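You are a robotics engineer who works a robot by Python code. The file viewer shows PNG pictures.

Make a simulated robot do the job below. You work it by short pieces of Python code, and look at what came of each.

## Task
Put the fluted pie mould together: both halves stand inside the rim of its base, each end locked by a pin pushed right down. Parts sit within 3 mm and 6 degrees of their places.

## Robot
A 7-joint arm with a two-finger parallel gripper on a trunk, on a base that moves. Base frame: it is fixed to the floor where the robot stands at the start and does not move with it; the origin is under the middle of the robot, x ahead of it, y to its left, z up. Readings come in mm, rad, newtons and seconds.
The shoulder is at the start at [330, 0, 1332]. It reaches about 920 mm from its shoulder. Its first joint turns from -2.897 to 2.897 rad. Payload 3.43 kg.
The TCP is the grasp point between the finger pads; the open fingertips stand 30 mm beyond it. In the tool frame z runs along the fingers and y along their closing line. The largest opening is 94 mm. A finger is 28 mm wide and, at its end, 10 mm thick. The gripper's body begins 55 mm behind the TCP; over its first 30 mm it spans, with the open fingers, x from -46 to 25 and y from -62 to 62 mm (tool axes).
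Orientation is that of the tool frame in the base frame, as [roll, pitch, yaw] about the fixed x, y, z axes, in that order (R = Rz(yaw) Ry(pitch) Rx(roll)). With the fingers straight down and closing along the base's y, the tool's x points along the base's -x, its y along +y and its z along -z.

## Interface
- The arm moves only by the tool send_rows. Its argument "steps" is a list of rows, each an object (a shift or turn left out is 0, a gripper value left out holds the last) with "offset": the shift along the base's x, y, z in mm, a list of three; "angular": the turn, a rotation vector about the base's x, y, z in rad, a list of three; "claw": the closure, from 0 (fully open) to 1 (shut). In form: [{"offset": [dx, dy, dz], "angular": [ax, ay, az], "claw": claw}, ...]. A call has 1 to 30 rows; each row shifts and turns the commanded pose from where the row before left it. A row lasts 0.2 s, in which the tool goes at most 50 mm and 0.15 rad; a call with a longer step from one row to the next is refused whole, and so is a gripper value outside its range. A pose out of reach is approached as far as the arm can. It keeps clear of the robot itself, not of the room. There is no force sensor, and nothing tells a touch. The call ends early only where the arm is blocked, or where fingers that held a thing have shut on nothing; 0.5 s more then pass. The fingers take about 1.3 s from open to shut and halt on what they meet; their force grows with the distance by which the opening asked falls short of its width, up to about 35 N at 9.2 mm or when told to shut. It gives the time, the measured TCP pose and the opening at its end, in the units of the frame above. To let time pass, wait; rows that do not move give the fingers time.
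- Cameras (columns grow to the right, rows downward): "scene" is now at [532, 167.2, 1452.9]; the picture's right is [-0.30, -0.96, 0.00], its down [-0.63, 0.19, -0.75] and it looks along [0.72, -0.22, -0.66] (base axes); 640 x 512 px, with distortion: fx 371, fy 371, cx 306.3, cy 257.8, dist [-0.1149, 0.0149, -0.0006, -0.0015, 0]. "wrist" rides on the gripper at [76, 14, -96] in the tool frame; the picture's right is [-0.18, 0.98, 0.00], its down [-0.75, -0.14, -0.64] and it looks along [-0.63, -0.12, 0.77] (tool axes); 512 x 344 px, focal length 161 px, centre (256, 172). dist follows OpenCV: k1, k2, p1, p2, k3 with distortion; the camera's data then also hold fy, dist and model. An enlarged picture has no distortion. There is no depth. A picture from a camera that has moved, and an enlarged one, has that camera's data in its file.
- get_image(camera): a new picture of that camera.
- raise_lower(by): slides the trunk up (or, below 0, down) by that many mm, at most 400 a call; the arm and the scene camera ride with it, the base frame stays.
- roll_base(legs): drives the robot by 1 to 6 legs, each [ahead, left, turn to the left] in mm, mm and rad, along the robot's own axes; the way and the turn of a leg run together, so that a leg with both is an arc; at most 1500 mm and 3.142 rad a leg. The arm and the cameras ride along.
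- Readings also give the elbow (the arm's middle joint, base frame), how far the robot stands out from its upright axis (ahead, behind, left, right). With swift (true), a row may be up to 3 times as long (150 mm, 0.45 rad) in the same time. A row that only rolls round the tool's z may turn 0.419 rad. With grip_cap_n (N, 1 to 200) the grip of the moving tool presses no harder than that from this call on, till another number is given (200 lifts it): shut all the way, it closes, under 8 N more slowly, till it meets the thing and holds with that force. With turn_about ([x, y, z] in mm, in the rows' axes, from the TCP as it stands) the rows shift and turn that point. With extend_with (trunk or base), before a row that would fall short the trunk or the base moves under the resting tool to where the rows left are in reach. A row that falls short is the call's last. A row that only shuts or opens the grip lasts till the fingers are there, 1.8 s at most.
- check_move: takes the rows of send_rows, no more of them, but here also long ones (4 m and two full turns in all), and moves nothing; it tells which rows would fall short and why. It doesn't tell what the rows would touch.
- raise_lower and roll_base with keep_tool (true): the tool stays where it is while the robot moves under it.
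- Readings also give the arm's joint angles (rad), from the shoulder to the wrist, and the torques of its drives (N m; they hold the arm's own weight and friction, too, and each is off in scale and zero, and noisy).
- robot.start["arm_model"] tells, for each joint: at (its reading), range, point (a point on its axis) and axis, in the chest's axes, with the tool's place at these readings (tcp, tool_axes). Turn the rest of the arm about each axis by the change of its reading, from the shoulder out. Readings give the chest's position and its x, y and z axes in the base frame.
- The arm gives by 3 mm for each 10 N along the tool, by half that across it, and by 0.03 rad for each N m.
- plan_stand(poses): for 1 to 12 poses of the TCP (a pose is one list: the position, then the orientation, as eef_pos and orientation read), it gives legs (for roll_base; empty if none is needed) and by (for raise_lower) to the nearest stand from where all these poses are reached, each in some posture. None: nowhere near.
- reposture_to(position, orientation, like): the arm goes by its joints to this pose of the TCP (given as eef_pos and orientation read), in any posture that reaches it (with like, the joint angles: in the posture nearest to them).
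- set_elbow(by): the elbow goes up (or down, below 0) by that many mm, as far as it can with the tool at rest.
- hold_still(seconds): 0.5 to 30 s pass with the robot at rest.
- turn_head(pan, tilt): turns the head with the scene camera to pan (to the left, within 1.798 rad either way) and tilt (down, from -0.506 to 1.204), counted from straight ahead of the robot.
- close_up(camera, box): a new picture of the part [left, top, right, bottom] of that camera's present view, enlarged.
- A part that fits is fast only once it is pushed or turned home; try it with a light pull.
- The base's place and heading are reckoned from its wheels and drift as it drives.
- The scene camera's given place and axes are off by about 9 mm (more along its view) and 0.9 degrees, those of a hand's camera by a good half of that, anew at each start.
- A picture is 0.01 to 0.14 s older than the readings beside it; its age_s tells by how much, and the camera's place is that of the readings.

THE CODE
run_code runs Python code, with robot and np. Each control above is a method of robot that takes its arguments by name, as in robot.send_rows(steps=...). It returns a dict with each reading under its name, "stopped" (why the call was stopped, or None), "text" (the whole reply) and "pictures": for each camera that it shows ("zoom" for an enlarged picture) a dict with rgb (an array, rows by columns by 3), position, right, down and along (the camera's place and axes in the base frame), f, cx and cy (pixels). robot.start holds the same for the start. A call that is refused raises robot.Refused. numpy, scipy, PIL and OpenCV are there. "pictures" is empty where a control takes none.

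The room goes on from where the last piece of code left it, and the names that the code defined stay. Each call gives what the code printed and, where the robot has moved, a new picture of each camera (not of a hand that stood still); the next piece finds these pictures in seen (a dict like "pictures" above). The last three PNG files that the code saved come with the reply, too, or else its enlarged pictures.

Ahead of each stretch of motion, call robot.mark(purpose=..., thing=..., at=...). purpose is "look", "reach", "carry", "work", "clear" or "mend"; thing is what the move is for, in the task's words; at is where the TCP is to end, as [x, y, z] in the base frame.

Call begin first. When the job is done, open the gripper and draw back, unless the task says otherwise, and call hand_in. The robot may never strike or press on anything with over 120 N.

Request:
begin()

```text
The code runs in /workdir/runs/start0.
clock: 0.0
eef_pos: [617.3, -292.7, 1133.5]
orientation: [-3.141, 0.0, -3.141]
gripper_width: 93.8
joint angles: [-0.161, 1.4, 1.412, 1.923, -1.463, -1.778, -1.738]
joint torques: [0.03, 17.93, -9.77, 1.96, -1.08, 0.05, -0.12]
elbow: [698.2, 20.5, 1275.0]
trunk travel left (down, up): [-527.0, 83.0]
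robot x, y, heading: [0.1, 0.0, 0.001]
stands out: [771.0, 450.0, 290.0, 354.0]
chest position: [330.5, 0.2, 1331.4]
chest axes: [[1.0, 0.0, -0.0002], [0.0, 1.0, 0.0], [0.0002, 0.0, 1.0]]
head pan, tilt: [-0.3, 0.719]
at 0 s; pictures: scene, wrist
```

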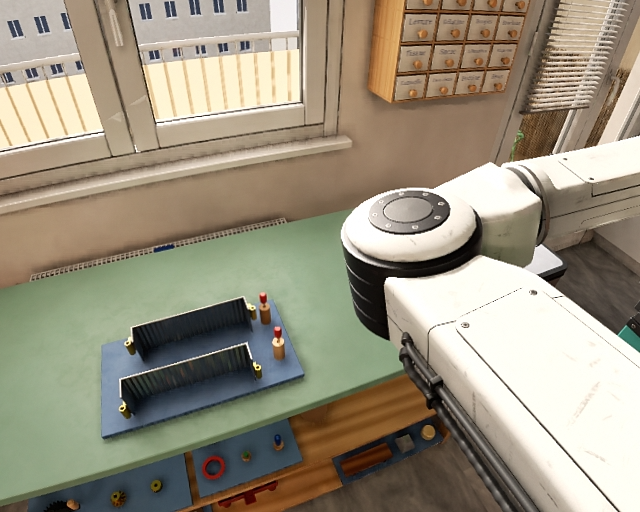

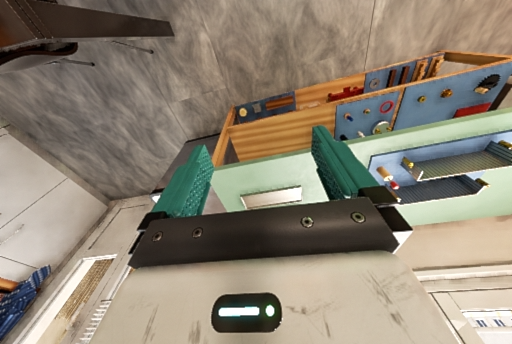

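```python
print(robot.start.keys())
print(robot.start['text'])
print(robot.start['arm_model'])
for k,v in robot.start['pictures'].items():
    print(k,{a:b for a,b in v.items() if a!='rgb'})
z=robot.close_up(camera='scene',box=[90,270,320,454])
print(z['text'])
z2=robot.close_up(camera='wrist',box=[200,140,360,248])
```

```text
dict_keys(['stopped', 'text', 'clock', 'eef_pos', 'orientation', 'gripper_width', 'joint angles', 'joint torques', 'elbow', 'trunk travel left (down, up)', 'robot x, y, heading', 'stands out', 'chest position', 'chest axes', 'head pan, tilt', 'pictures', 'arm_model'])
clock: 0.0
eef_pos: [617.3, -292.7, 1133.5]
orientation: [-3.141, 0.0, -3.141]
gripper_width: 93.8
joint angles: [-0.161, 1.4, 1.412, 1.923, -1.463, -1.778, -1.738]
joint torques: [0.03, 17.93, -9.77, 1.96, -1.08, 0.05, -0.12]
elbow: [698.2, 20.5, 1275.0]
trunk travel left (down, up): [-527.0, 83.0]
robot x, y, heading: [0.1, 0.0, 0.001]
stands out: [771.0, 450.0, 290.0, 354.0]
chest position: [330.5, 0.2, 1331.4]
chest axes: [[1.0, 0.0, -0.0002], [0.0, 1.0, 0.0], [0.0002, 0.0, 1.0]]
head pan, tilt: [-0.3, 0.719]
{'at': [-0.16074, 1.4001, 1.41127, 1.923, -1.46293, -1.77779, -1.73748], 'range': [[-2.86234, 2.86234], [-1.15192, 2.16421], [-2.56563, 2.56563], [0.03491, 2.56563], [-2.86234, 2.86234], [-2.00713, 2.00713], [-3.00197, 3.00197]], 'point': [[-0.3, 0.0, 100.3], [-0.3, 0.0, 0.3], [108.0, 17.6, -18.6], [367.6, 22.2, -56.8], [387.1, -86.5, -39.1], [287.1, -291.7, 6.9], [287.1, -291.7, -63.1]], 'axis': [[0.0002, 0.0, -1.0], [0.1601, -0.9871, 0.0], [0.9728, 0.1578, -0.1696], [-0.1399, -0.1837, -0.973], [-0.1622, -0.9651, 0.2055], [-0.9862, 0.1657, -0.0002], [0.0002, 0.0, -1.0]], 'slides': [False, False, False, False, False, False, False], 'tcp': [287.1, -291.7, -198.1], 'tool_axes':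 [[-1.0, -0.0002, -0.0002], [-0.0002, 1.0, 0.0], [0.0002, 0.0, -1.0]]}
scene {'position': array([ 532. ,  167.2, 1452.9]), 'right': array([-0.2957, -0.9553,  0.    ]), 'down': array([-0.6291,  0.1946, -0.7526]), 'along': array([ 0.7189, -0.2225, -0.6585]), 'f': 371.0, 'cx': 306.3, 'cy': 257.8, 'fy': 371.0, 'dist': array([-0.1149,  0.0149, -0.0006, -0.0015,  0.    ]), 'model': 'radial', 'age_s': 0.043}
wrist {'position': array([ 542.1, -277.5, 1228.9]), 'right': array([ 1.838e-01,  9.829e-01, -6.000e-04]), 'down': array([ 0.7542, -0.1406,  0.6414]), 'along': array([ 0.6304, -0.1184, -0.7673]), 'f': 161.1, 'cx': 256.0, 'cy': 172.0, 'age_s': 0.026}
2.56 times; it has an f, cx and cy of its own
at 0 s; pictures: 002_zoom.png, 003_zoom.png
```

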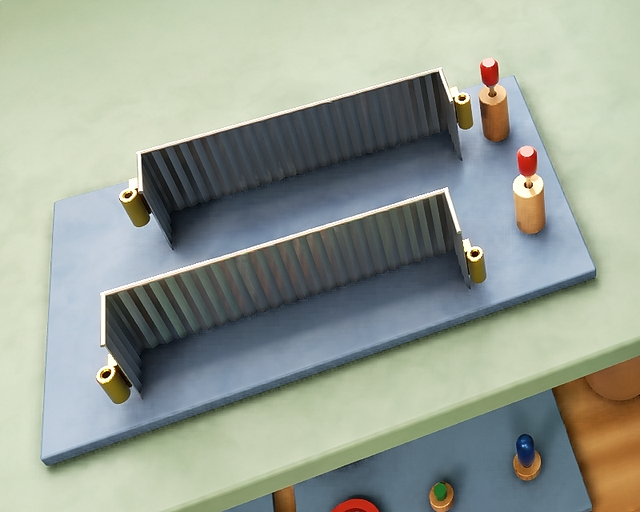

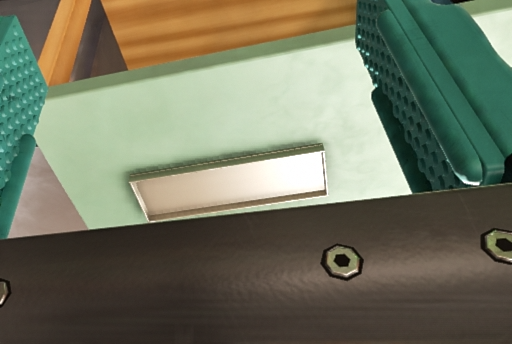

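```python
from PIL import Image
Z={}
def zoom(name,cam,box):
    r=robot.close_up(camera=cam,box=box); p=r['pictures']['zoom']; Z[name]=p
    Image.fromarray(p['rgb']).save(name+'.png')
    return p
p=zoom('s_left','scene',[100,315,230,425]);print({a:b for a,b in p.items() if a!='rgb'},p['rgb'].shape)
p=zoom('s_right','scene',[205,285,320,385]);print({a:b for a,b in p.items() if a!='rgb'},p['rgb'].shape)
p=zoom('w_tray','wrist',[362,125,512,225]);print({a:b for a,b in p.items() if a!='rgb'},p['rgb'].shape)
Z['s_all']=z['pictures']['zoom'];Z['w_base']=z2['pictures']['zoom']
```

```text
{'position': array([ 532. ,  167.2, 1452.9]), 'right': array([-0.2957, -0.9553,  0.    ]), 'down': array([-0.6291,  0.1946, -0.7526]), 'along': array([ 0.7189, -0.2225, -0.6585]), 'f': 1577.3, 'cx': 949.1, 'cy': -245.3, 'age_s': 0.043} (512, 640, 3)
{'position': array([ 532. ,  167.2, 1452.9]), 'right': array([-0.2957, -0.9553,  0.    ]), 'down': array([-0.6291,  0.1946, -0.7526]), 'along': array([ 0.7189, -0.2225, -0.6585]), 'f': 1847.1, 'cx': 542.7, 'cy': -135.9, 'age_s': 0.043} (512, 640, 3)
{'position': array([ 542.1, -277.5, 1228.9]), 'right': array([ 1.838e-01,  9.829e-01, -6.000e-04]), 'down': array([ 0.7542, -0.1406,  0.6414]), 'along': array([ 0.6304, -0.1184, -0.7673]), 'f': 550.0, 'cx': -361.8, 'cy': 161.8, 'age_s': 0.026} (344, 512, 3)
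at 0 s; pictures: s_left.png, s_right.png, w_tray.png
```

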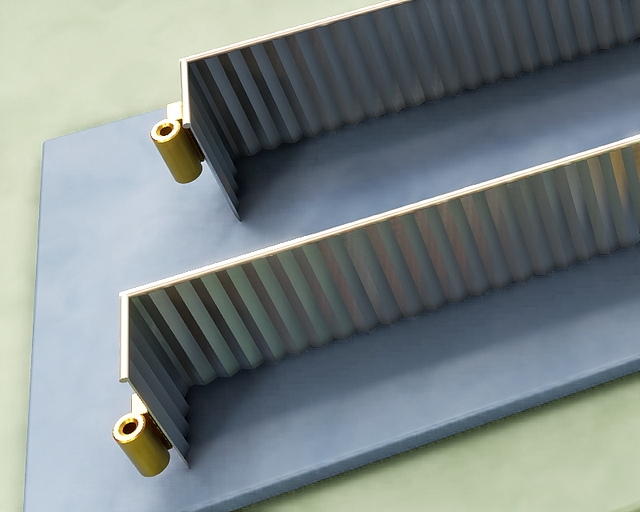

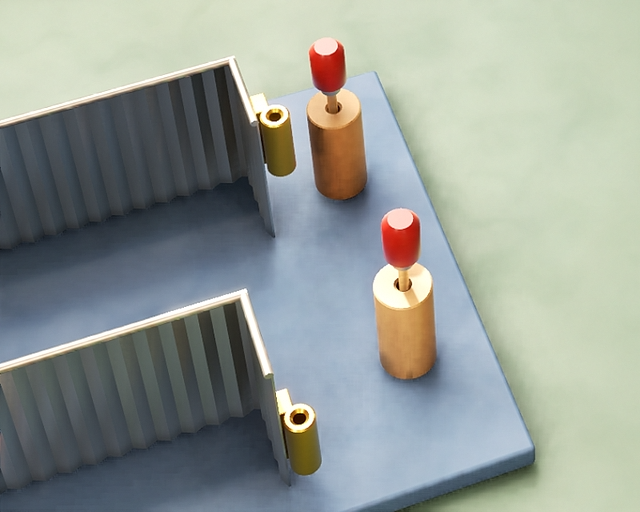

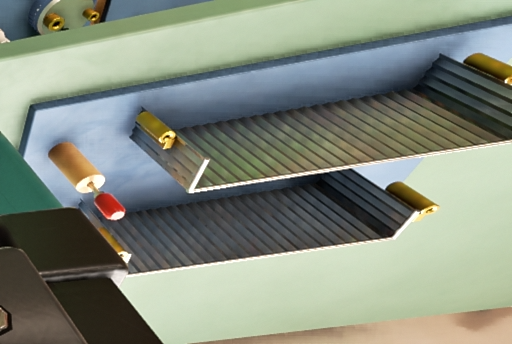

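```python
import cv2
from scipy.spatial.transform import Rotation as Rot
from scipy.optimize import least_squares
np.set_printoptions(precision=2,suppress=True,linewidth=150)
def ray(p,uv):
    u,v=uv
    if 'dist' in p and p.get('dist') is not None:
        K=np.array([[p['f'],0,p['cx']],[0,p.get('fy',p['f']),p['cy']],[0,0,1]])
        x,y=cv2.undistortPoints(np.array([[[u,v]]],float),K,np.array(p['dist']))[0,0]
    else:
        x=(u-p['cx'])/p['f'];y=(v-p['cy'])/p['f']
    d=x*np.array(p['right'])+y*np.array(p['down'])+np.array(p['along'])
    return np.array(p['position'],float),d/np.linalg.norm(d)
def tri(*obs):
    A=np.zeros((3,3));b=np.zeros(3);rs=[]
    for p,uv in obs:
        o,d=ray(p,uv);M=np.eye(3)-np.outer(d,d);A+=M;b+=M@o;rs.append((o,M))
    X=np.linalg.solve(A,b)
    return X,[float(np.round(np.linalg.norm(M@(X-o)),2)) for o,M in rs]
def onz(p,uv,z):
    o,d=ray(p,uv);return o+d*(z-o[2])/d[2]
def proj(p,X):
    d=np.array(X,float)-p['position'];zc=d@p['along'];x=d@p['right']/zc;y=d@p['down']/zc
    if 'dist' in p:
        k1,k2,p1,p2,k3=p['dist'];r2=x*x+y*y;s=1+k1*r2+k2*r2*r2
        x,y=x*s+2*p1*x*y+p2*(r2+2*x*x),y*s+p1*(r2+2*y*y)+2*p2*x*y
    return np.stack([p['f']*x+p['cx'],p['f']*y+p['cy']],-1)
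sr,sl,wt=Z['s_right'],Z['s_left'],Z['w_tray']
print('near top R corner',tri((sr,(245,291)),(wt,(191,190))))
print('near top R end',tri((sr,(271,374)),(wt,(208,159))))
print('near bot R end',tri((sr,(291,484)),(wt,(141,107))))
print('tray corner',tri((sr,(535,449)),(wt,(31,105))))
print('pin top',tri((sr,(400,217)),(wt,(117,213))))
print('far top L corner',tri((sl,(184,61)),(wt,(396,237))))
print('far top L end',tri((sl,(187,126)),(wt,(418,213))))
print('far knuckle L',tri((sl,(166,129)),(wt,(429,209))))
```

```text
near top R corner (array([968.69, 151.14, 864.28]), [2.11, 2.11])
near top R end (array([930.01, 148.42, 864.69]), [1.5, 1.5])
near bot R end (array([931.86, 147.91, 783.96]), [2.24, 2.24])
tray corner (array([921.35,  49.8 , 773.5 ]), [4.69, 4.69])
pin top (array([978.43,  87.46, 872.85]), [2.43, 2.43])
far top L corner (array([1068.75,  370.1 ,  867.35]), [1.44, 1.44])
far top L end (array([1032.62,  366.89,  867.08]), [0.25, 0.25])
far knuckle L (array([1032.37,  376.15,  866.13]), [1.43, 1.43])
at 0 s; pictures: none, as the robot has not moved
```

```python
zt=865
for n,p,uv in [('near L corner',sl,(124,294)),('near L end',sl,(123,380)),('near R corner',sr,(245,291)),('near R end',sr,(271,374)),('far L corner',sl,(184,61)),('far L end',sl,(187,126)),('far R corner',sr,(232,58)),('far R end',sr,(255,121)),('far kn L',sl,(166,129)),('far kn R',sr,(275,115))]:
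    print(n,onz(p,uv,zt))
for zz in (820,825,830):
    print(zz,onz(sl,(128,427),zz),onz(sr,(300,417),zz))
for n,p,uv in [('near L bot',sl,(188,467)),('near R bot',sr,(291,484)),('far L bot',sl,(240,221)),('far R bot',sr,(274,236))]:
    print(n,onz(p,uv,785))
print(onz(sr,(400,217),870),onz(sr,(326,45),870))
wb=Z['w_base']
for uv in [(129,175),(323,144),(327,195),(148,221)]:
    print(onz(wb,uv,785))
sa=Z['s_all']
print('table edge',onz(sa,(640,335),772),onz(sa,(160,512),772))
s0=robot.start['pictures']['scene'];w0=robot.start['pictures']['wrist']
print('table back',onz(s0,(0,289),772),onz(s0,(350,210),772))
print('table corner',onz(wb,(45,95),772),onz(wb,(355,35),772))
p=zoom('w_base2','wrist',[232,172,312,226])
```

```text
near L corner [954.71 387.87 865.  ]
near L end [915.62 385.3  865.  ]
near R corner [970.69 150.56 865.  ]
near R end [931.55 148.02 865.  ]
far L corner [1072.79  370.81  865.  ]
far L end [1034.08  367.62  865.  ]
far R corner [1092.08  134.21  865.  ]
far R end [1053.87  131.27  865.  ]
far kn L [1035.15  376.47  865.  ]
far kn R [1054.65  122.67  865.  ]
820 [922.8  398.41 820.  ] [939.79 139.47 820.  ]
825 [919.72 396.58 825.  ] [936.57 139.68 825.  ]
830 [916.63 394.76 830.  ] [933.35 139.9  830.  ]
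near L bot [918.33 385.52 785.  ]
near R bot [933.78 147.4  785.  ]
far L bot [1036.8   367.72  785.  ]
far R bot [1055.79  130.63  785.  ]
[983.59  86.18 870.  ] [1082.87   94.46  870.  ]
[1014.78 -432.06  785.  ]
[1003.87 -187.64  785.  ]
[1101.14 -183.15  785.  ]
[1112.12 -429.35  785.  ]
table edge [865.2   32.67 772.  ] [842.44 374.27 772.  ]
table back [1398.6   777.54  772.  ] [1460.52 -270.39  772.  ]
table corner [ 879.02 -497.95  772.  ] [ 861.46 -150.88  772.  ]
at 0 s; pictures: w_base2.png
```

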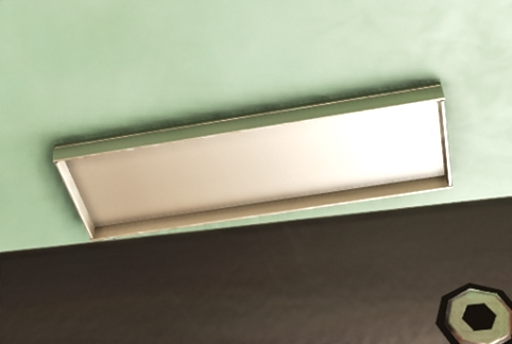

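```python
am=robot.start['arm_model']
q0=np.array(am['at']);PT=np.array(am['point']);AX=np.array(am['axis']);RG=np.array(am['range'])
AX=AX/np.linalg.norm(AX,axis=1)[:,None]
def fk(q):
    R=np.eye(3);t=np.zeros(3);pts=[]
    for i in range(7):
        pts.append(R@PT[i]+t)
        Ri=Rot.from_rotvec(AX[i]*(q[i]-q0[i])).as_matrix();ti=PT[i]-Ri@PT[i]
        t=R@ti+t;R=R@Ri
    return R@np.array(am['tcp'])+t,R@np.array(am['tool_axes']).T,np.array(pts)
def Rdown(yaw): return Rot.from_euler('xyz',[np.pi,0,yaw]).as_matrix()
P=[[962,269,855,np.pi,0,np.pi/2],[1082,252,855,np.pi,0,np.pi/2],[1097,-306,845,np.pi,0,np.pi/2],[1019,-310,845,np.pi,0,-np.pi/2],[983,86,885,np.pi,0,np.pi/2],[1083,94,885,np.pi,0,np.pi/2],[1064,-437,885,np.pi,0,np.pi/2],[1052,-180,885,np.pi,0,np.pi/2]]
r=robot.plan_stand(poses=P);print(r['text'])
# floor-level front of the cabinet
for uv in [(343,486),(446,444),(200,497),(302,460)]:
    print(uv,[onz(s0,uv,z_).round() for z_ in (0,100,400,500)])
print(tri((s0,(428,431)),(w0,(243,113))),tri((s0,(213,467)),(w0,(387,107))))
```

```text
legs: [[375.0, -75.0, 0.0]]
by: 0.0
(343, 486) [array([889., -82.,   0.]), array([865., -65., 100.]), array([791., -14., 400.]), array([766.,   4., 500.])]
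(446, 444) [array([ 903., -519.,    0.]), array([ 877., -472.,  100.]), array([ 801., -330.,  400.]), array([ 775., -283.,  500.])]
(200, 497) [array([998., 416.,   0.]), array([966., 399., 100.]), array([870., 348., 400.]), array([838., 330., 500.])]
(302, 460) [array([1023.,   31.,    0.]), array([989.,  41., 100.]), array([888.,  69., 400.]), array([854.,  78., 500.])]
(array([ 947.13, -449.58,   58.54]), [8.3, 8.3]) (array([921.66, 301.54, 424.03]), [6.15, 6.15])
at 0 s; pictures: scene, wrist
```

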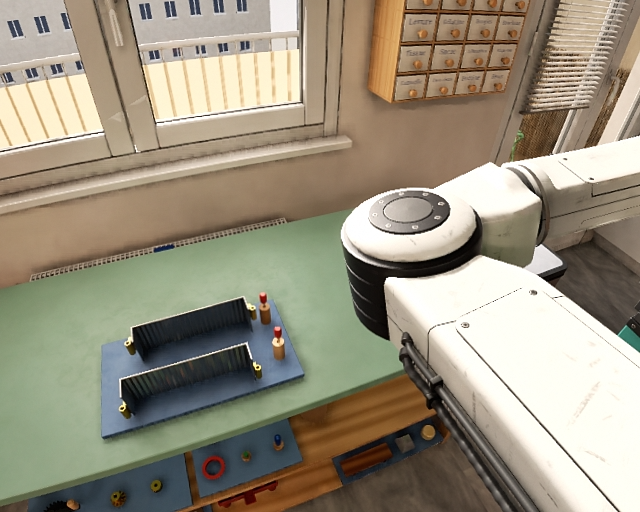

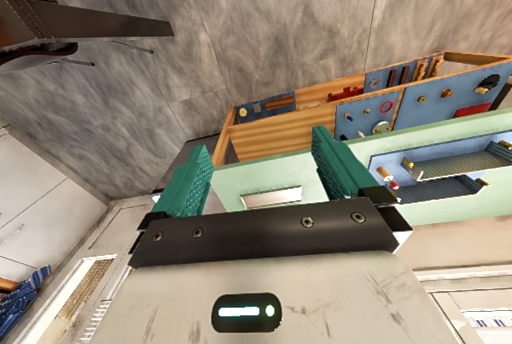

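```python
def swivel(pts):
    S=pts[1];E=pts[3];W=pts[5];n=(W-S)/np.linalg.norm(W-S)
    up=np.array([0,0,1.])-n*n[2];up/=np.linalg.norm(up);left=np.cross(up,n)
    e=E-S
    return np.arctan2(e@left,e@up)
def ik(p,R,sw,qi):
    def f(q):
        t,Rq,pts=fk(q)
        return np.r_[(t-p)/100,Rot.from_matrix(Rq@R.T).as_rotvec()*3,0.05*(swivel(pts)-sw)]
    s=least_squares(f,np.clip(qi,RG[:,0]+1e-3,RG[:,1]-1e-3),bounds=(RG[:,0],RG[:,1]))
    return s.x,np.linalg.norm(s.fun[:6])
def segd(a,b,c,d):
    t=np.linspace(0,1,60)[:,None];A=a+(b-a)*t;C=c+(d-c)*t
    return np.min(np.linalg.norm(A[:,None]-C[None],axis=2))
print('swivel0',np.degrees(swivel(fk(q0)[2])), np.linalg.norm(PT[3]-PT[1]),np.linalg.norm(PT[5]-PT[3]))
def study(stand,dz,sw,Ps):
    ch=np.array([330.5+stand[0],stand[1],1331.4+dz]);cam=ch+np.array([200,167,110])
    for n,p,yaw in Ps:
        best=None
        for q7 in (-2.5,0,2.5):
            qi=q0.copy();qi[6]=q7
            q,e=ik(np.array(p)-ch,Rdown(yaw),np.radians(sw),qi)
            if best is None or e<best[1]:best=(q,e)
        q,e=best;pts=fk(q)[2]+ch
        cl=[min(segd(cam,np.array(p)+np.array([0,dy,-60]),pts[i],pts[j]) for i,j in((1,3),(3,5))) for dy in(-120,0,120)]
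        print(n,'q',q,'err %.3f'%e,'sw %.0f'%np.degrees(swivel(pts)),'elbow',pts[3].round(),'clear',np.round(cl))
h=np.pi/2
Ps=[('A+',[962,269,860],h),('A-',[962,269,860],-h),('B+',[1082,252,860],h),('B-',[1082,252,860],-h),('far+',[1097,-306,850],h),('far-',[1097,-306,850],-h),('near+',[1019,-310,850],h),('near-',[1019,-310,850],-h),('pinR',[1064,-437,885],np.pi),('pinL',[1052,-180,885],np.pi)]
for st,dz in [((330,-75),0),((330,-150),-80)]:
  for sw in (100,45):
    print(st,dz,sw);study(st,dz,sw,Ps)
```

```text
swivel0 102.39085116886487 372.96603062477425 330.2592163740476
(330, -75) 0 100
A+ q [-1.74  1.08  1.76  1.48 -1.08 -1.36  1.73] err 0.000 sw 100 elbow [ 642.  250. 1150.] clear [141.  71.   6.]
A- q [-1.74  1.08  1.76  1.48 -1.08 -1.36 -1.41] err 0.000 sw 100 elbow [ 643.  250. 1150.] clear [142.  71.   6.]
B+ q [-1.36  1.09  1.63  1.15 -1.15 -1.33  1.71] err 0.000 sw 100 elbow [ 765.  238. 1158.] clear [134.  67.   4.]
B- q [-1.36  1.09  1.63  1.15 -1.15 -1.33 -1.43] err 0.000 sw 100 elbow [ 765.  238. 1158.] clear [134.  67.   4.]
far+ q [-0.31  1.07  1.71  1.31 -1.11 -1.33  0.48] err 0.000 sw 100 elbow [ 979.  -11. 1149.] clear [58. 37. 11.]
far- q [-0.31  1.07  1.71  1.31 -1.11 -1.33 -2.66] err 0.000 sw 100 elbow [ 979.  -11. 1149.] clear [58. 37. 11.]
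near+ q [-0.37  1.06  1.81  1.57 -1.05 -1.36  0.25] err 0.000 sw 100 elbow [ 971.    6. 1142.] clear [54. 47. 16.]
near- q [-0.37  1.06  1.81  1.57 -1.05 -1.36 -2.89] err 0.000 sw 100 elbow [ 971.    6. 1142.] clear [54. 47. 16.]
pinR q [-0.    1.15  1.8   1.57  2.    1.37  1.48] err 0.000 sw 100 elbow [ 995. -110. 1172.] clear [37. 10. 28.]
pinL q [-0.74  1.1   1.81  1.72 -1.07 -1.42 -1.07] err 0.000 sw 100 elbow [ 926.  119. 1156.] clear [58. 34. 13.]
(330, -75) 0 45
A+ q [-1.36  1.64  2.53  1.46 -1.83 -0.63  1.63] err 0.000 sw 45 elbow [ 759.  285. 1325.] clear [148.  80.  26.]
A- q [-1.36  1.64  2.53  1.46 -1.83 -0.63 -1.51] err 0.000 sw 45 elbow [ 759.  285. 1325.] clear [148.  80.  26.]
B+ q [-1.08  1.58  2.57  1.17 -2.13 -0.7   1.75] err 0.000 sw 45 elbow [ 853.  243. 1305.] clear [115.  87.  41.]
B- q [-1.08  1.58  2.57  1.17 -2.13 -0.7  -1.39] err 0.000 sw 45 elbow [ 853.  243. 1305.] clear [115.  87.  41.]
far+ q [ 0.02  1.59  2.56  1.31 -1.98 -0.64  0.46] err 0.000 sw 45 elbow [1031. -105. 1309.] clear [ 69.  95. 124.]
far- q [ 0.02  1.59  2.56  1.31 -1.98 -0.64 -2.68] err 0.000 sw 45 elbow [1031. -105. 1309.] clear [ 69.  95. 123.]
near+ q [ 0.05  1.62  2.53  1.54 -1.71 -0.62  0.08] err 0.000 sw 45 elbow [1031. -114. 1321.] clear [ 77. 102. 130.]
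near- q [-0.26  1.28  2.04  1.55 -1.26 -1.12 -3.  ] err 0.004 sw 81 elbow [1008.  -18. 1209.] clear [22.  4. 35.]
pinR q [0.27 1.65 2.42 1.59 1.47 0.73 1.35] err 0.000 sw 45 elbow [1012. -199. 1334.] clear [ 97. 122. 150.]
pinL q [-0.31  1.71  2.49  1.69 -1.64 -0.64 -1.28] err 0.000 sw 45 elbow [1021.   18. 1352.] clear [37. 57. 78.]
(330, -150) -80 100
A+ q [-1.73  1.19  1.61  1.38 -1.21 -1.46  1.89] err 0.000 sw 100 elbow [ 643.  196. 1113.] clear [166. 101.  41.]
A- q [-1.77  1.21  1.77  1.79  1.97  1.46  1.49] err 0.000 sw 100 elbow [ 630.  195. 1114.] clear [167. 102.  42.]
B+ q [-1.38  1.21  1.53  1.06 -1.23 -1.43  1.87] err 0.000 sw 100 elbow [ 764.  184. 1122.] clear [151.  89.  31.]
B- q [-1.42  1.23  1.69  1.49  1.91  1.43  1.46] err 0.000 sw 100 elbow [ 749.  188. 1122.] clear [153.  91.  33.]
far+ q [-0.55  1.17  1.69  1.58 -1.17 -1.47  0.49] err 0.000 sw 100 elbow [ 970.   -4. 1103.] clear [69. 47. 26.]
far- q [-0.55  1.17  1.69  1.58 -1.17 -1.47 -2.65] err 0.000 sw 100 elbow [ 970.   -4. 1103.] clear [69. 47. 26.]
near+ q [-0.61  1.16  1.78  1.84 -1.12 -1.5   0.28] err 0.000 sw 100 elbow [ 957.   13. 1096.] clear [57. 47. 37.]
near- q [-0.61  1.16  1.78  1.84 -1.12 -1.5  -2.86] err 0.000 sw 100 elbow [ 957.   13. 1096.] clear [57. 47. 37.]
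pinR q [-0.21  1.22  1.61  1.51 -1.22 -1.51 -1.31] err 0.000 sw 100 elbow [1008. -113. 1123.] clear [53. 29.  4.]
pinL q [-0.95  1.2   1.72  1.88 -1.17 -1.55 -0.97] err 0.000 sw 100 elbow [ 891.  108. 1113.] clear [65. 36.  9.]
(330, -150) -80 45
A+ q [-1.44  1.77  2.5   1.4  -2.08 -0.74  1.94] err 0.000 sw 45 elbow [ 731.  214. 1295.] clear [175. 115.  59.]
A- q [-1.44  1.77  2.5   1.4  -2.08 -0.74 -1.2 ] err 0.000 sw 45 elbow [ 731.  214. 1295.] clear [175. 115.  59.]
B+ q [-1.16  1.7   2.55  1.1  -2.29 -0.83  1.98] err 0.000 sw 45 elbow [ 829.  182. 1269.] clear [124. 109.  64.]
B- q [-1.2   1.71  2.34  1.49  1.3   0.83  1.44] err 0.000 sw 45 elbow [ 821.  186. 1279.] clear [128. 112.  66.]
far+ q [-0.21  1.78  2.48  1.58 -1.9  -0.69  0.46] err 0.000 sw 45 elbow [1026.  -97. 1301.] clear [57. 77. 98.]
far- q [-0.21  1.78  2.48  1.58 -1.9  -0.69 -2.68] err 0.000 sw 45 elbow [1026.  -97. 1301.] clear [57. 76. 98.]
near+ q [-0.2   1.81  2.45  1.82 -1.65 -0.67  0.1 ] err 0.000 sw 45 elbow [1025. -101. 1311.] clear [ 63.  82. 103.]
near- q [-0.45  1.51  2.08  1.82 -1.37 -1.1  -3.  ] err 0.004 sw 73 elbow [1007.  -19. 1211.] clear [22.  3. 23.]
pinR q [0.05 1.85 2.36 1.92 1.52 0.75 1.32] err 0.000 sw 45 elbow [1022. -194. 1330.] clear [ 91. 112. 135.]
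pinL q [-0.57  1.88  2.41  1.87 -1.71 -0.69 -1.1 ] err 0.000 sw 45 elbow [ 979.   23. 1340.] clear [15. 26. 36.]
at 0 s; pictures: none, as the robot has not moved
```

```python
qR=np.array([0.3,1.1,-1.7,1.5,1.1,-1.36,0.])
def study2(stand,dz,sw,Ps):
    ch=np.array([330.5+stand[0],stand[1],1331.4+dz]);cam=ch+np.array([200,167,110])
    for n,p,yaw in Ps:
        out=[]
        for q7 in (-2.5,0,2.5):
            qi=qR.copy();qi[6]=q7
            q,e=ik(np.array(p)-ch,Rdown(yaw),np.radians(sw),qi)
            out.append((e+(1 if q[5]>0 else 0),q))
        e,q=min(out,key=lambda a:a[0]);pts=fk(q)[2]+ch
        cl=[min(segd(cam,np.array(p)+np.array([0,dy,-60]),pts[i],pts[j]) for i,j in((1,3),(3,5))) for dy in(-120,0,120)]
        print(n,'q',q,'err %.3f'%e,'sw %.0f'%np.degrees(swivel(pts)),'elbow',pts[3].round(),'clear',np.round(cl))
Ps2=Ps+[('Aup+',[962,269,980],h),('Aup-',[962,269,980],-h),('pinR+',[1064,-437,885],h),('pinR-',[1064,-437,885],-h),('pinR0',[1064,-437,885],0),('pin1+',[983,86,885],h),('pin1-',[983,86,885],-h),('pin1pi',[983,86,885],np.pi)]
study2((330,-100),0,-90,Ps2)
ch=np.array([660.5,-100,1331.4])
for yaw in (h,-h):
    best=min([ik(np.array([962,269,990])-ch,Rdown(yaw),np.radians(-90),np.r_[qR[:6],q7]) for q7 in(-2.5,0,2.5)],key=lambda a:a[1]+(a[0][5]>0))
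    q=best[0];print(yaw,q)
    for s in np.linspace(0,1,7):
        t,R,pts=fk(q0+(q-q0)*s);print('  ',(t+ch).round(),R[:,2],(pts[3]+ch).round())
```

```text
A+ q [-0.05  1.22 -2.03  1.79  1.1  -1.24 -2.71] err 0.000 sw -90 elbow [1001.  -49. 1189.] clear [70. 57. 43.]
A- q [-0.05  1.22 -2.03  1.79  1.1  -1.24  0.43] err 0.000 sw -90 elbow [1001.  -49. 1189.] clear [70. 57. 43.]
B+ q [-0.01  0.86 -1.49  1.45  0.86 -1.56  3.  ] err 0.002 sw -125 elbow [ 944.  -61. 1093.] clear [28. 54. 81.]
B- q [-0.02  1.22 -1.92  1.49  1.22 -1.22  0.07] err 0.000 sw -90 elbow [1003.  -58. 1191.] clear [70. 78. 87.]
far+ q [ 1.26  1.21 -2.03  1.75  1.1  -1.22  2.23] err 0.000 sw -90 elbow [ 797. -414. 1184.] clear [ 95. 149. 218.]
far- q [ 1.26  1.21 -2.03  1.75  1.1  -1.22 -0.91] err 0.000 sw -90 elbow [ 797. -414. 1184.] clear [ 95. 149. 218.]
near+ q [ 1.47  1.21 -2.14  1.97  0.99 -1.24  2.28] err 0.000 sw -90 elbow [ 725. -435. 1182.] clear [ 84. 141. 214.]
near- q [ 1.47  1.21 -2.14  1.97  0.99 -1.24 -0.86] err 0.000 sw -90 elbow [ 725. -435. 1182.] clear [ 84. 141. 214.]
pinR q [ 1.44  1.25 -1.93  1.65  1.21 -1.26  0.32] err 0.000 sw -90 elbow [ 739. -441. 1203.] clear [117. 175. 246.]
pinL q [ 1.18  1.26 -2.12  2.1   1.01 -1.29  1.08] err 0.000 sw -90 elbow [ 821. -409. 1199.] clear [ 77. 120. 184.]
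Aup+ q [-0.    1.38 -1.85  2.    1.28 -1.4  -2.66] err 0.000 sw -90 elbow [1023.  -63. 1252.] clear [84. 72. 58.]
Aup- q [-0.    1.38 -1.85  2.    1.28 -1.4   0.48] err 0.000 sw -90 elbow [1023.  -63. 1252.] clear [84. 72. 58.]
pinR+ q [ 1.44  1.25 -1.93  1.65  1.21 -1.26  1.9 ] err 0.000 sw -90 elbow [ 739. -441. 1203.] clear [117. 175. 246.]
pinR- q [ 1.44  1.25 -1.93  1.65  1.21 -1.26 -1.25] err 0.000 sw -90 elbow [ 739. -441. 1203.] clear [117. 175. 246.]
pinR0 q [ 1.44  1.25 -1.93  1.65  1.21 -1.26 -2.82] err 0.000 sw -90 elbow [ 739. -441. 1203.] clear [117. 175. 246.]
pin1+ q [ 0.5   1.26 -2.17  2.18  0.96 -1.3  -2.86] err 0.000 sw -90 elbow [ 979. -240. 1198.] clear [56. 52. 80.]
pin1- q [ 0.5   1.26 -2.17  2.18  0.96 -1.3   0.28] err 0.000 sw -90 elbow [ 979. -240. 1198.] clear [56. 52. 80.]
pin1pi q [ 0.5   1.26 -2.17  2.18  0.96 -1.3   1.85] err 0.000 sw -90 elbow [ 979. -240. 1198.] clear [56. 52. 80.]
1.5707963267948966 [ 0.    1.4  -1.84  2.01  1.3  -1.41 -2.66]
   [ 948. -392. 1133.] [ 0.  0. -1.] [1028.  -78. 1275.]
   [1067. -449. 1340.] [ 0.51 -0.52 -0.69] [1030.  -79. 1292.]
   [1157. -327. 1576.] [ 0.88 -0.47 -0.08] [1031.  -72. 1303.]
   [1189.  -47. 1681.] [0.98 0.07 0.21] [1030.  -62. 1304.]
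   [1157.  244. 1562.] [ 0.8   0.59 -0.1 ] [1029.  -55. 1295.]
   [1073.  371. 1275.] [ 0.44  0.56 -0.7 ] [1026.  -54. 1278.]
   [962. 269. 990.] [-0. -0. -1.] [1024.  -64. 1258.]
-1.5707963267948966 [ 0.    1.4  -1.84  2.01  1.3  -1.41  0.49]
   [ 948. -392. 1133.] [ 0.  0. -1.] [1028.  -78. 1275.]
   [1067. -449. 1340.] [ 0.51 -0.52 -0.69] [1030.  -79. 1292.]
   [1157. -327. 1576.] [ 0.88 -0.47 -0.08] [1031.  -72. 1303.]
   [1189.  -47. 1681.] [0.98 0.07 0.21] [1030.  -62. 1304.]
   [1157.  244. 1562.] [ 0.8   0.59 -0.1 ] [1029.  -55. 1295.]
   [1073.  371. 1275.] [ 0.44  0.56 -0.7 ] [1026.  -54. 1278.]
   [962. 269. 990.] [ 0. -0. -1.] [1024.  -64. 1258.]
at 0 s; pictures: none, as the robot has not moved
```

```python
Ps3=[('A+',[962,300,860],h),('B-',[1082,220,860],-h),('B+',[1082,290,860],h),('far+',[1097,-270,850],h),('near+',[1019,-275,850],h),('pinR',[1064,-437,885],h),('pinL',[1052,-180,885],h)]
for st,dz in [((310,-40),0),((320,0),0)]:
  for sw in (100,55):
    print(st,dz,sw);study(st,dz,sw,Ps3)
```

```text
(310, -40) 0 100
A+ q [-1.68  1.08  1.74  1.44 -1.09 -1.36  1.71] err 0.000 sw 100 elbow [ 643.  286. 1151.] clear [140.  70.   7.]
B- q [-1.29  1.09  1.67  1.25 -1.13 -1.34 -1.61] err 0.000 sw 100 elbow [ 767.  263. 1156.] clear [122.  56.   7.]
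B+ q [-1.29  1.1   1.6   1.06 -1.16 -1.32  1.74] err 0.000 sw 100 elbow [ 766.  267. 1161.] clear [131.  66.   5.]
far+ q [-0.29  1.07  1.68  1.24 -1.12 -1.32  0.54] err 0.000 sw 100 elbow [ 962.   16. 1151.] clear [57. 32.  8.]
near+ q [-0.36  1.06  1.78  1.51 -1.06 -1.35  0.31] err 0.000 sw 100 elbow [ 953.   37. 1144.] clear [56. 45. 16.]
pinR q [ 0.17  1.14  1.55  0.96 -1.2  -1.35  0.4 ] err 0.000 sw 100 elbow [ 966. -133. 1177.] clear [16. 17. 57.]
pinL q [-0.62  1.11  1.77  1.62 -1.09 -1.41  0.49] err 0.000 sw 100 elbow [ 929.  120. 1159.] clear [61. 39. 18.]
(310, -40) 0 55
A+ q [-1.4   1.55  2.37  1.42 -1.7  -0.77  1.6 ] err 0.000 sw 55 elbow [ 728.  321. 1297.] clear [148.  81.  26.]
B- q [-1.06  1.53  2.38  1.24 -1.84 -0.8  -1.66] err 0.000 sw 55 elbow [ 843.  270. 1288.] clear [117.  77.  34.]
B+ q [-1.1   1.5   2.4   1.06 -1.98 -0.83  1.74] err 0.000 sw 55 elbow [ 828.  277. 1277.] clear [125.  84.  34.]
far+ q [-0.06  1.51  2.39  1.22 -1.84 -0.78  0.49] err 0.000 sw 55 elbow [1010.  -45. 1281.] clear [42. 69. 99.]
near+ q [-0.06  1.54  2.38  1.48 -1.62 -0.76  0.15] err 0.000 sw 55 elbow [1011.  -45. 1292.] clear [ 48.  73. 102.]
pinR q [ 0.33  1.52  2.4   0.97 -2.07 -0.88  0.43] err 0.000 sw 55 elbow [ 982. -183. 1285.] clear [ 78. 107. 139.]
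pinL q [-0.32  1.61  2.35  1.59 -1.61 -0.79  0.33] err 0.000 sw 55 elbow [1002.   51. 1320.] clear [20. 40. 64.]
(320, 0) 0 100
A+ q [-1.71  1.07  1.8   1.57 -1.06 -1.37  1.6 ] err 0.000 sw 100 elbow [ 642.  324. 1147.] clear [129.  59.   7.]
B- q [-1.3   1.08  1.72  1.37 -1.11 -1.35 -1.74] err 0.000 sw 100 elbow [ 774.  303. 1152.] clear [114.  50.  11.]
B+ q [-1.33  1.09  1.66  1.22 -1.14 -1.34  1.61] err 0.000 sw 100 elbow [ 765.  309. 1157.] clear [127.  61.   4.]
far+ q [-0.18  1.07  1.66  1.19 -1.13 -1.32  0.49] err 0.000 sw 100 elbow [ 976.   22. 1152.] clear [53. 28.  9.]
near+ q [-0.24  1.06  1.76  1.45 -1.08 -1.35  0.25] err 0.000 sw 100 elbow [ 971.   40. 1145.] clear [56. 33.  4.]
pinR q [ 0.3   1.14  1.5   0.83 -1.21 -1.33  0.42] err 0.000 sw 100 elbow [ 963. -135. 1180.] clear [ 4. 34. 76.]
pinL q [-0.51  1.11  1.76  1.6  -1.1  -1.41  0.4 ] err 0.000 sw 100 elbow [ 955.  129. 1159.] clear [60. 43. 28.]
(320, 0) 0 55
A+ q [-1.4   1.56  2.37  1.55 -1.58 -0.77  1.42] err 0.000 sw 55 elbow [ 739.  361. 1301.] clear [133.  68.  17.]
B- q [-1.04  1.54  2.38  1.36 -1.75 -0.78 -1.82] err 0.000 sw 55 elbow [ 860.  306. 1294.] clear [112.  72.  33.]
B+ q [-1.11  1.52  2.39  1.21 -1.87 -0.8   1.57] err 0.000 sw 55 elbow [ 838.  319. 1286.] clear [126.  81.  34.]
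far+ q [ 0.04  1.5   2.39  1.18 -1.88 -0.79  0.45] err 0.000 sw 55 elbow [1017.  -39. 1278.] clear [ 52.  80. 111.]
near+ q [ 0.05  1.53  2.38  1.43 -1.67 -0.76  0.12] err 0.000 sw 55 elbow [1018.  -43. 1290.] clear [ 59.  85. 115.]
pinR q [ 0.44  1.49  2.42  0.85 -2.16 -0.91  0.46] err 0.000 sw 55 elbow [ 973. -178. 1275.] clear [ 84. 114. 147.]
pinL q [-0.22  1.61  2.35  1.57 -1.62 -0.79  0.25] err 0.000 sw 55 elbow [1019.   55. 1320.] clear [33. 55. 80.]
at 0 s; pictures: none, as the robot has not moved
```

```python
import time
def mosaic(name,cam,box=None,k=6):
    W,H=(512,344) if cam=='wrist' else (640,512)
    if box is None: box=[0,0,W,H]
    bw,bh=W/k,H/k
    nx=int(np.ceil((box[2]-box[0]-bw)/(bw*0.9)))+1;ny=int(np.ceil((box[3]-box[1]-bh)/(bh*0.9)))+1
    tiles=[]
    for y in np.linspace(box[1],max(box[1],box[3]-bh),max(ny,1)):
        for x in np.linspace(box[0],max(box[0],box[2]-bw),max(nx,1)):
            x0=int(round(x));y0=int(round(y))
            r=robot.close_up(camera=cam,box=[x0,y0,min(W,x0+int(round(bw))),min(H,y0+int(round(bh)))])
            tiles.append(r['pictures']['zoom'])
    f=(161.1 if cam=='wrist' else 371)*k
    x0=min(-t['cx']/t['f'] for t in tiles);x1=max((t['rgb'].shape[1]-t['cx'])/t['f'] for t in tiles)
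    y0=min(-t['cy']/t['f'] for t in tiles);y1=max((t['rgb'].shape[0]-t['cy'])/t['f'] for t in tiles)
    w,h_=int((x1-x0)*f),int((y1-y0)*f);cx,cy=-x0*f,-y0*f
    acc=np.zeros((h_,w,3),np.float32);ws=np.zeros((h_,w),np.float32)
    for t in tiles:
        s=f/t['f'];M=np.array([[s,0,cx-s*t['cx']],[0,s,cy-s*t['cy']]])
        acc+=cv2.warpAffine(t['rgb'].astype(np.float32),M,(w,h_));ws+=cv2.warpAffine(np.ones(t['rgb'].shape[:2],np.float32),M,(w,h_))
    p={'rgb':(acc/np.maximum(ws,1e-3)[...,None]).clip(0,255).astype(np.uint8),'f':f,'cx':cx,'cy':cy}
    for a in('position','right','down','along'):p[a]=np.mean([t[a] for t in tiles],0)
    Z[name]=p;return p
def crop(name,box,out,s=None,marks=None):
    p=Z[name];x0,y0,x1,y1=[int(a) for a in box]
    im=Image.fromarray(p['rgb']).crop((x0,y0,x1,y1))
    if s is None:s=min(1000/(x1-x0),800/(y1-y0))
    im=np.array(im.resize((int((x1-x0)*s),int((y1-y0)*s)),Image.BICUBIC))
    if marks is not None:
        for u,v in marks: cv2.drawMarker(im,(int(round((u-x0+.5)*s-.5)),int(round((v-y0+.5)*s-.5))),(255,0,255),cv2.MARKER_CROSS,10,1)
    Image.fromarray(im).save(out+'.png');return s
t=time.time()
p=mosaic('S0','scene',[95,280,315,445]);print(p['rgb'].shape,time.time()-t)
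p=mosaic('W0','wrist',[150,110,512,235]);print(p['rgb'].shape,time.time()-t)
POSE={'W0':(np.array(robot.start['eef_pos']),np.array(robot.start['orientation']))}
Image.fromarray(Z['S0']['rgb']).save('S0.png');Image.fromarray(Z['W0']['rgb']).save('W0.png')
```

```text
(1081, 1426, 3) 11.710866212844849
(750, 2171, 3) 19.995425939559937
at 0 s; pictures: S0.png
```

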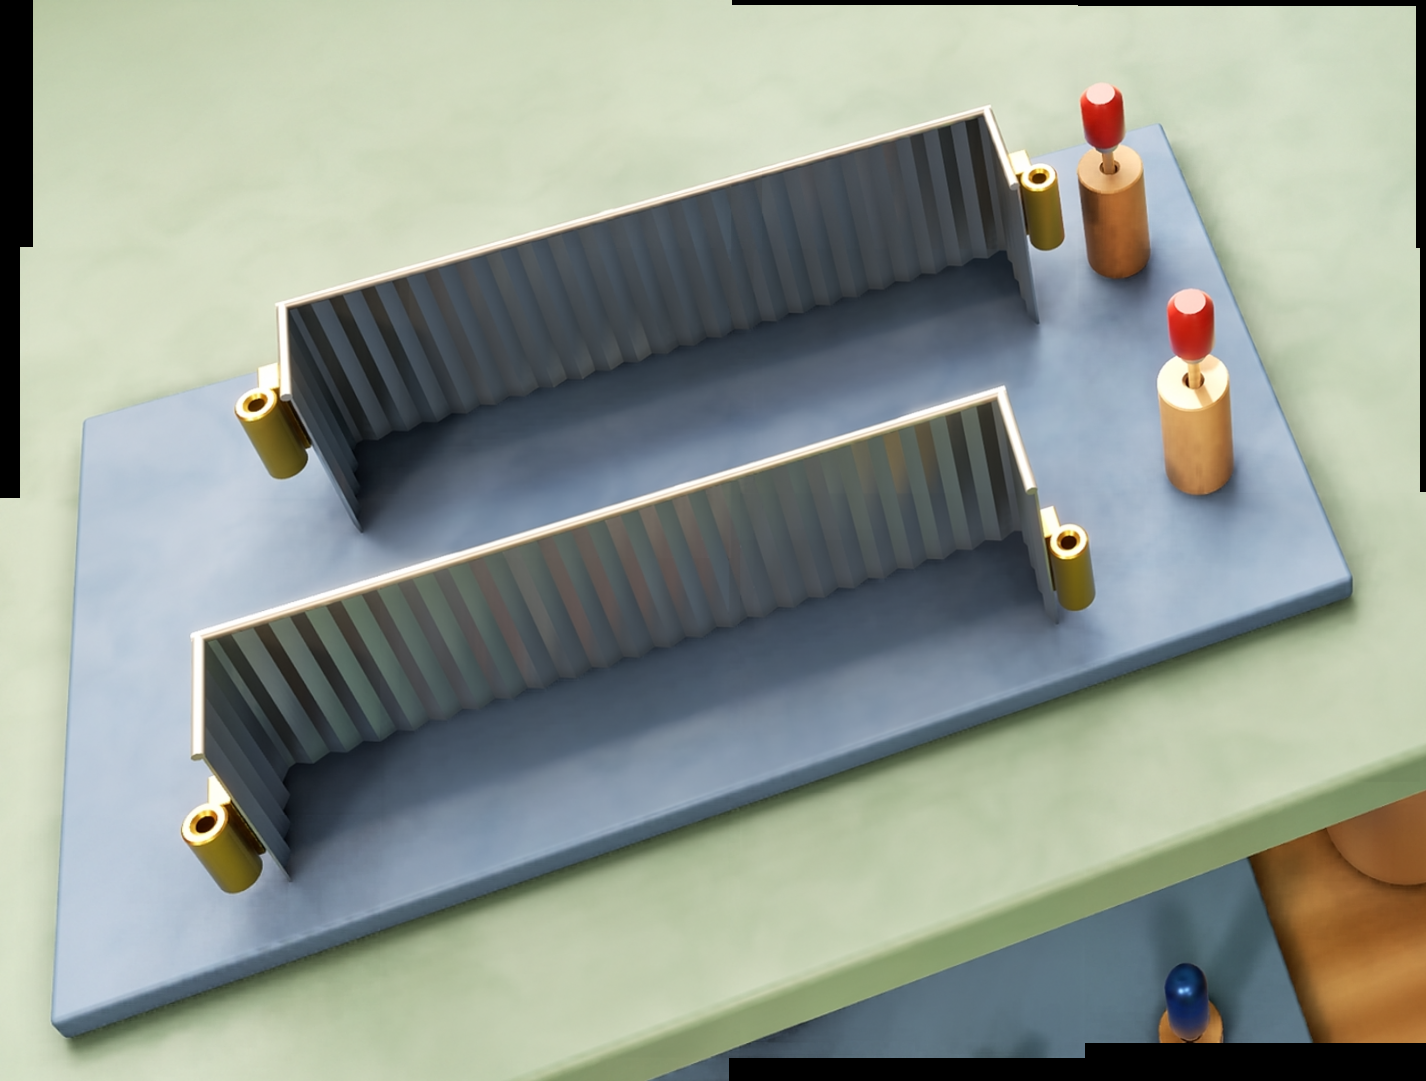

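```python
robot.mark(purpose='reach',thing='mould half with the low knuckles',at=[960,300,860])
r=robot.roll_base(legs=[[310,-40,0]]);print(r['text'])
robot.mark(purpose='look',thing='mould base and halves',at=list(map(float,r['eef_pos'])))
r=robot.turn_head(pan=-0.35,tilt=1.2);print(r['text'])
last=r
```

```text
clock: 3.4
eef_pos: [927.3, -331.9, 1132.1]
orientation: [-3.141, 0.0, -3.141]
gripper_width: 93.8
joint angles: [-0.161, 1.4, 1.412, 1.923, -1.463, -1.778, -1.738]
joint torques: [-0.26, 18.44, -9.59, 1.34, -1.06, 0.03, -0.11]
elbow: [1008.2, -17.8, 1277.2]
trunk travel left (down, up): [-527.0, 83.0]
robot x, y, heading: [311.3, -40.4, -0.003]
stands out: [772.0, 450.0, 308.0, 354.0]
chest position: [641.4, -40.1, 1332.2]
chest axes: [[1.0, -0.0009, -0.0003], [0.0009, 1.0, 0.0001], [0.0003, -0.0001, 1.0]]
head pan, tilt: [-0.3, 0.719]
clock: 4.7
eef_pos: [926.8, -331.8, 1132.2]
orientation: [-3.141, 0.0, -3.141]
gripper_width: 93.8
joint angles: [-0.161, 1.4, 1.412, 1.923, -1.463, -1.778, -1.738]
joint torques: [0.18, 18.0, -9.52, 1.05, -1.1, -0.03, 0.01]
elbow: [1008.2, -17.8, 1277.2]
trunk travel left (down, up): [-527.0, 83.0]
robot x, y, heading: [310.9, -40.4, -0.003]
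stands out: [771.0, 450.0, 308.0, 354.0]
chest position: [640.9, -40.0, 1332.3]
chest axes: [[1.0, -0.0009, -0.0002], [0.0009, 1.0, 0.0], [0.0002, 0.0, 1.0]]
head pan, tilt: [-0.349, 1.199]
at 5 s; pictures: scene, wrist
```

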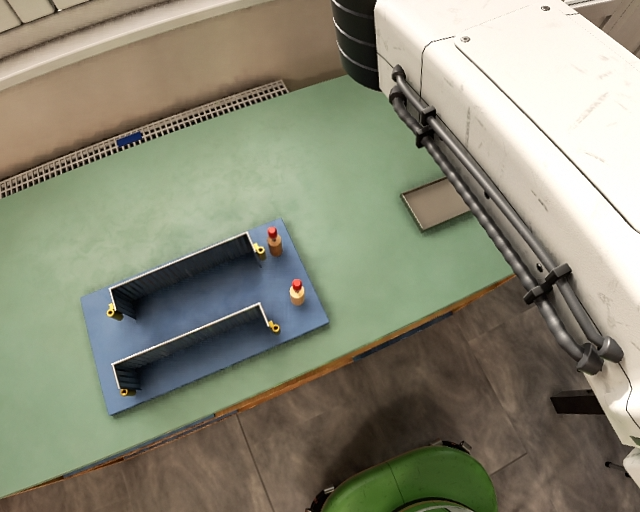

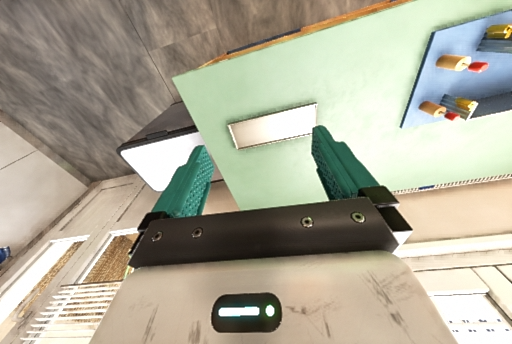

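```python
def snap(name,cam,box=None,k=6):
    g=robot.get_image(camera=cam)
    p=mosaic(name,cam,box,k)
    p['raw']=g['pictures'][cam]
    p['read']={a:b for a,b in g.items() if a not in('pictures',)}
    p['last']={a:b for a,b in last.items() if a not in('pictures',)}
    return p
p=snap('S1','scene',[80,170,480,420]);print(p['rgb'].shape,p['read'])
p=snap('W1','wrist',[215,5,512,160]);print(p['rgb'].shape)
for n in('S1','W1'):print({a:b for a,b in Z[n].items() if a in('position','right','down','along','f','cx','cy')})
```

```text
(1613, 2553, 3) {'stopped': None, 'text': 'taken', 'taken': ''}
(930, 1781, 3)
{'f': 2226, 'cx': 1451.714503816794, 'cy': 565.9117400522657, 'position': array([ 809.3,  134.8, 1415.1]), 'right': array([-0.34, -0.94,  0.  ]), 'down': array([-0.88,  0.32, -0.36]), 'along': array([ 0.34, -0.12, -0.93])}
{'f': 966.5999999999999, 'cx': 246.00741885625962, 'cy': 1002.2561360123645, 'position': array([ 851.6, -317.5, 1228.7]), 'right': array([0.18, 0.98, 0.  ]), 'down': array([ 0.75, -0.14,  0.64]), 'along': array([ 0.63, -0.12, -0.77])}
at 5 s; pictures: 068_zoom.png, 069_zoom.png, 070_zoom.png
```

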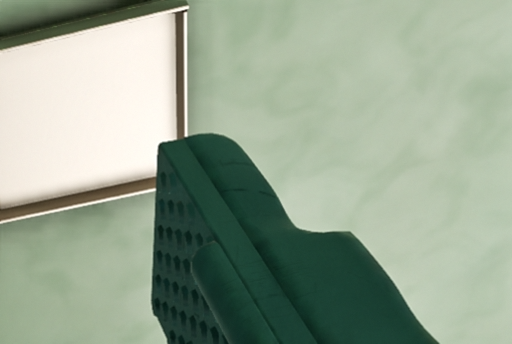

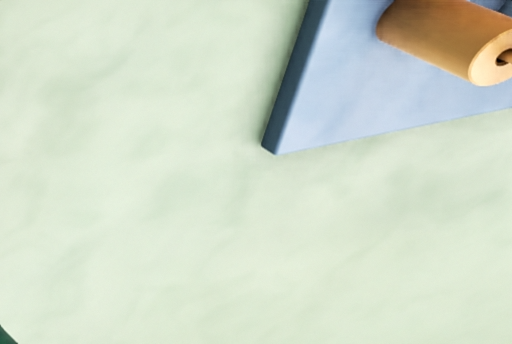

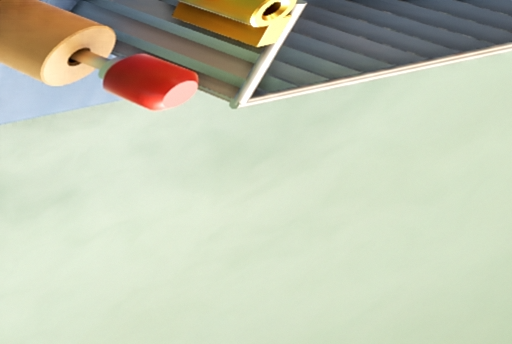

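```python
crop('S1',(100,300,1500,1500),'a',1);crop('W1',(0,520,700,930),'b',2);crop('S1',(1900,0,2500,450),'c',2)
```

```text
at 5 s; pictures: a.png, b.png, c.png
```

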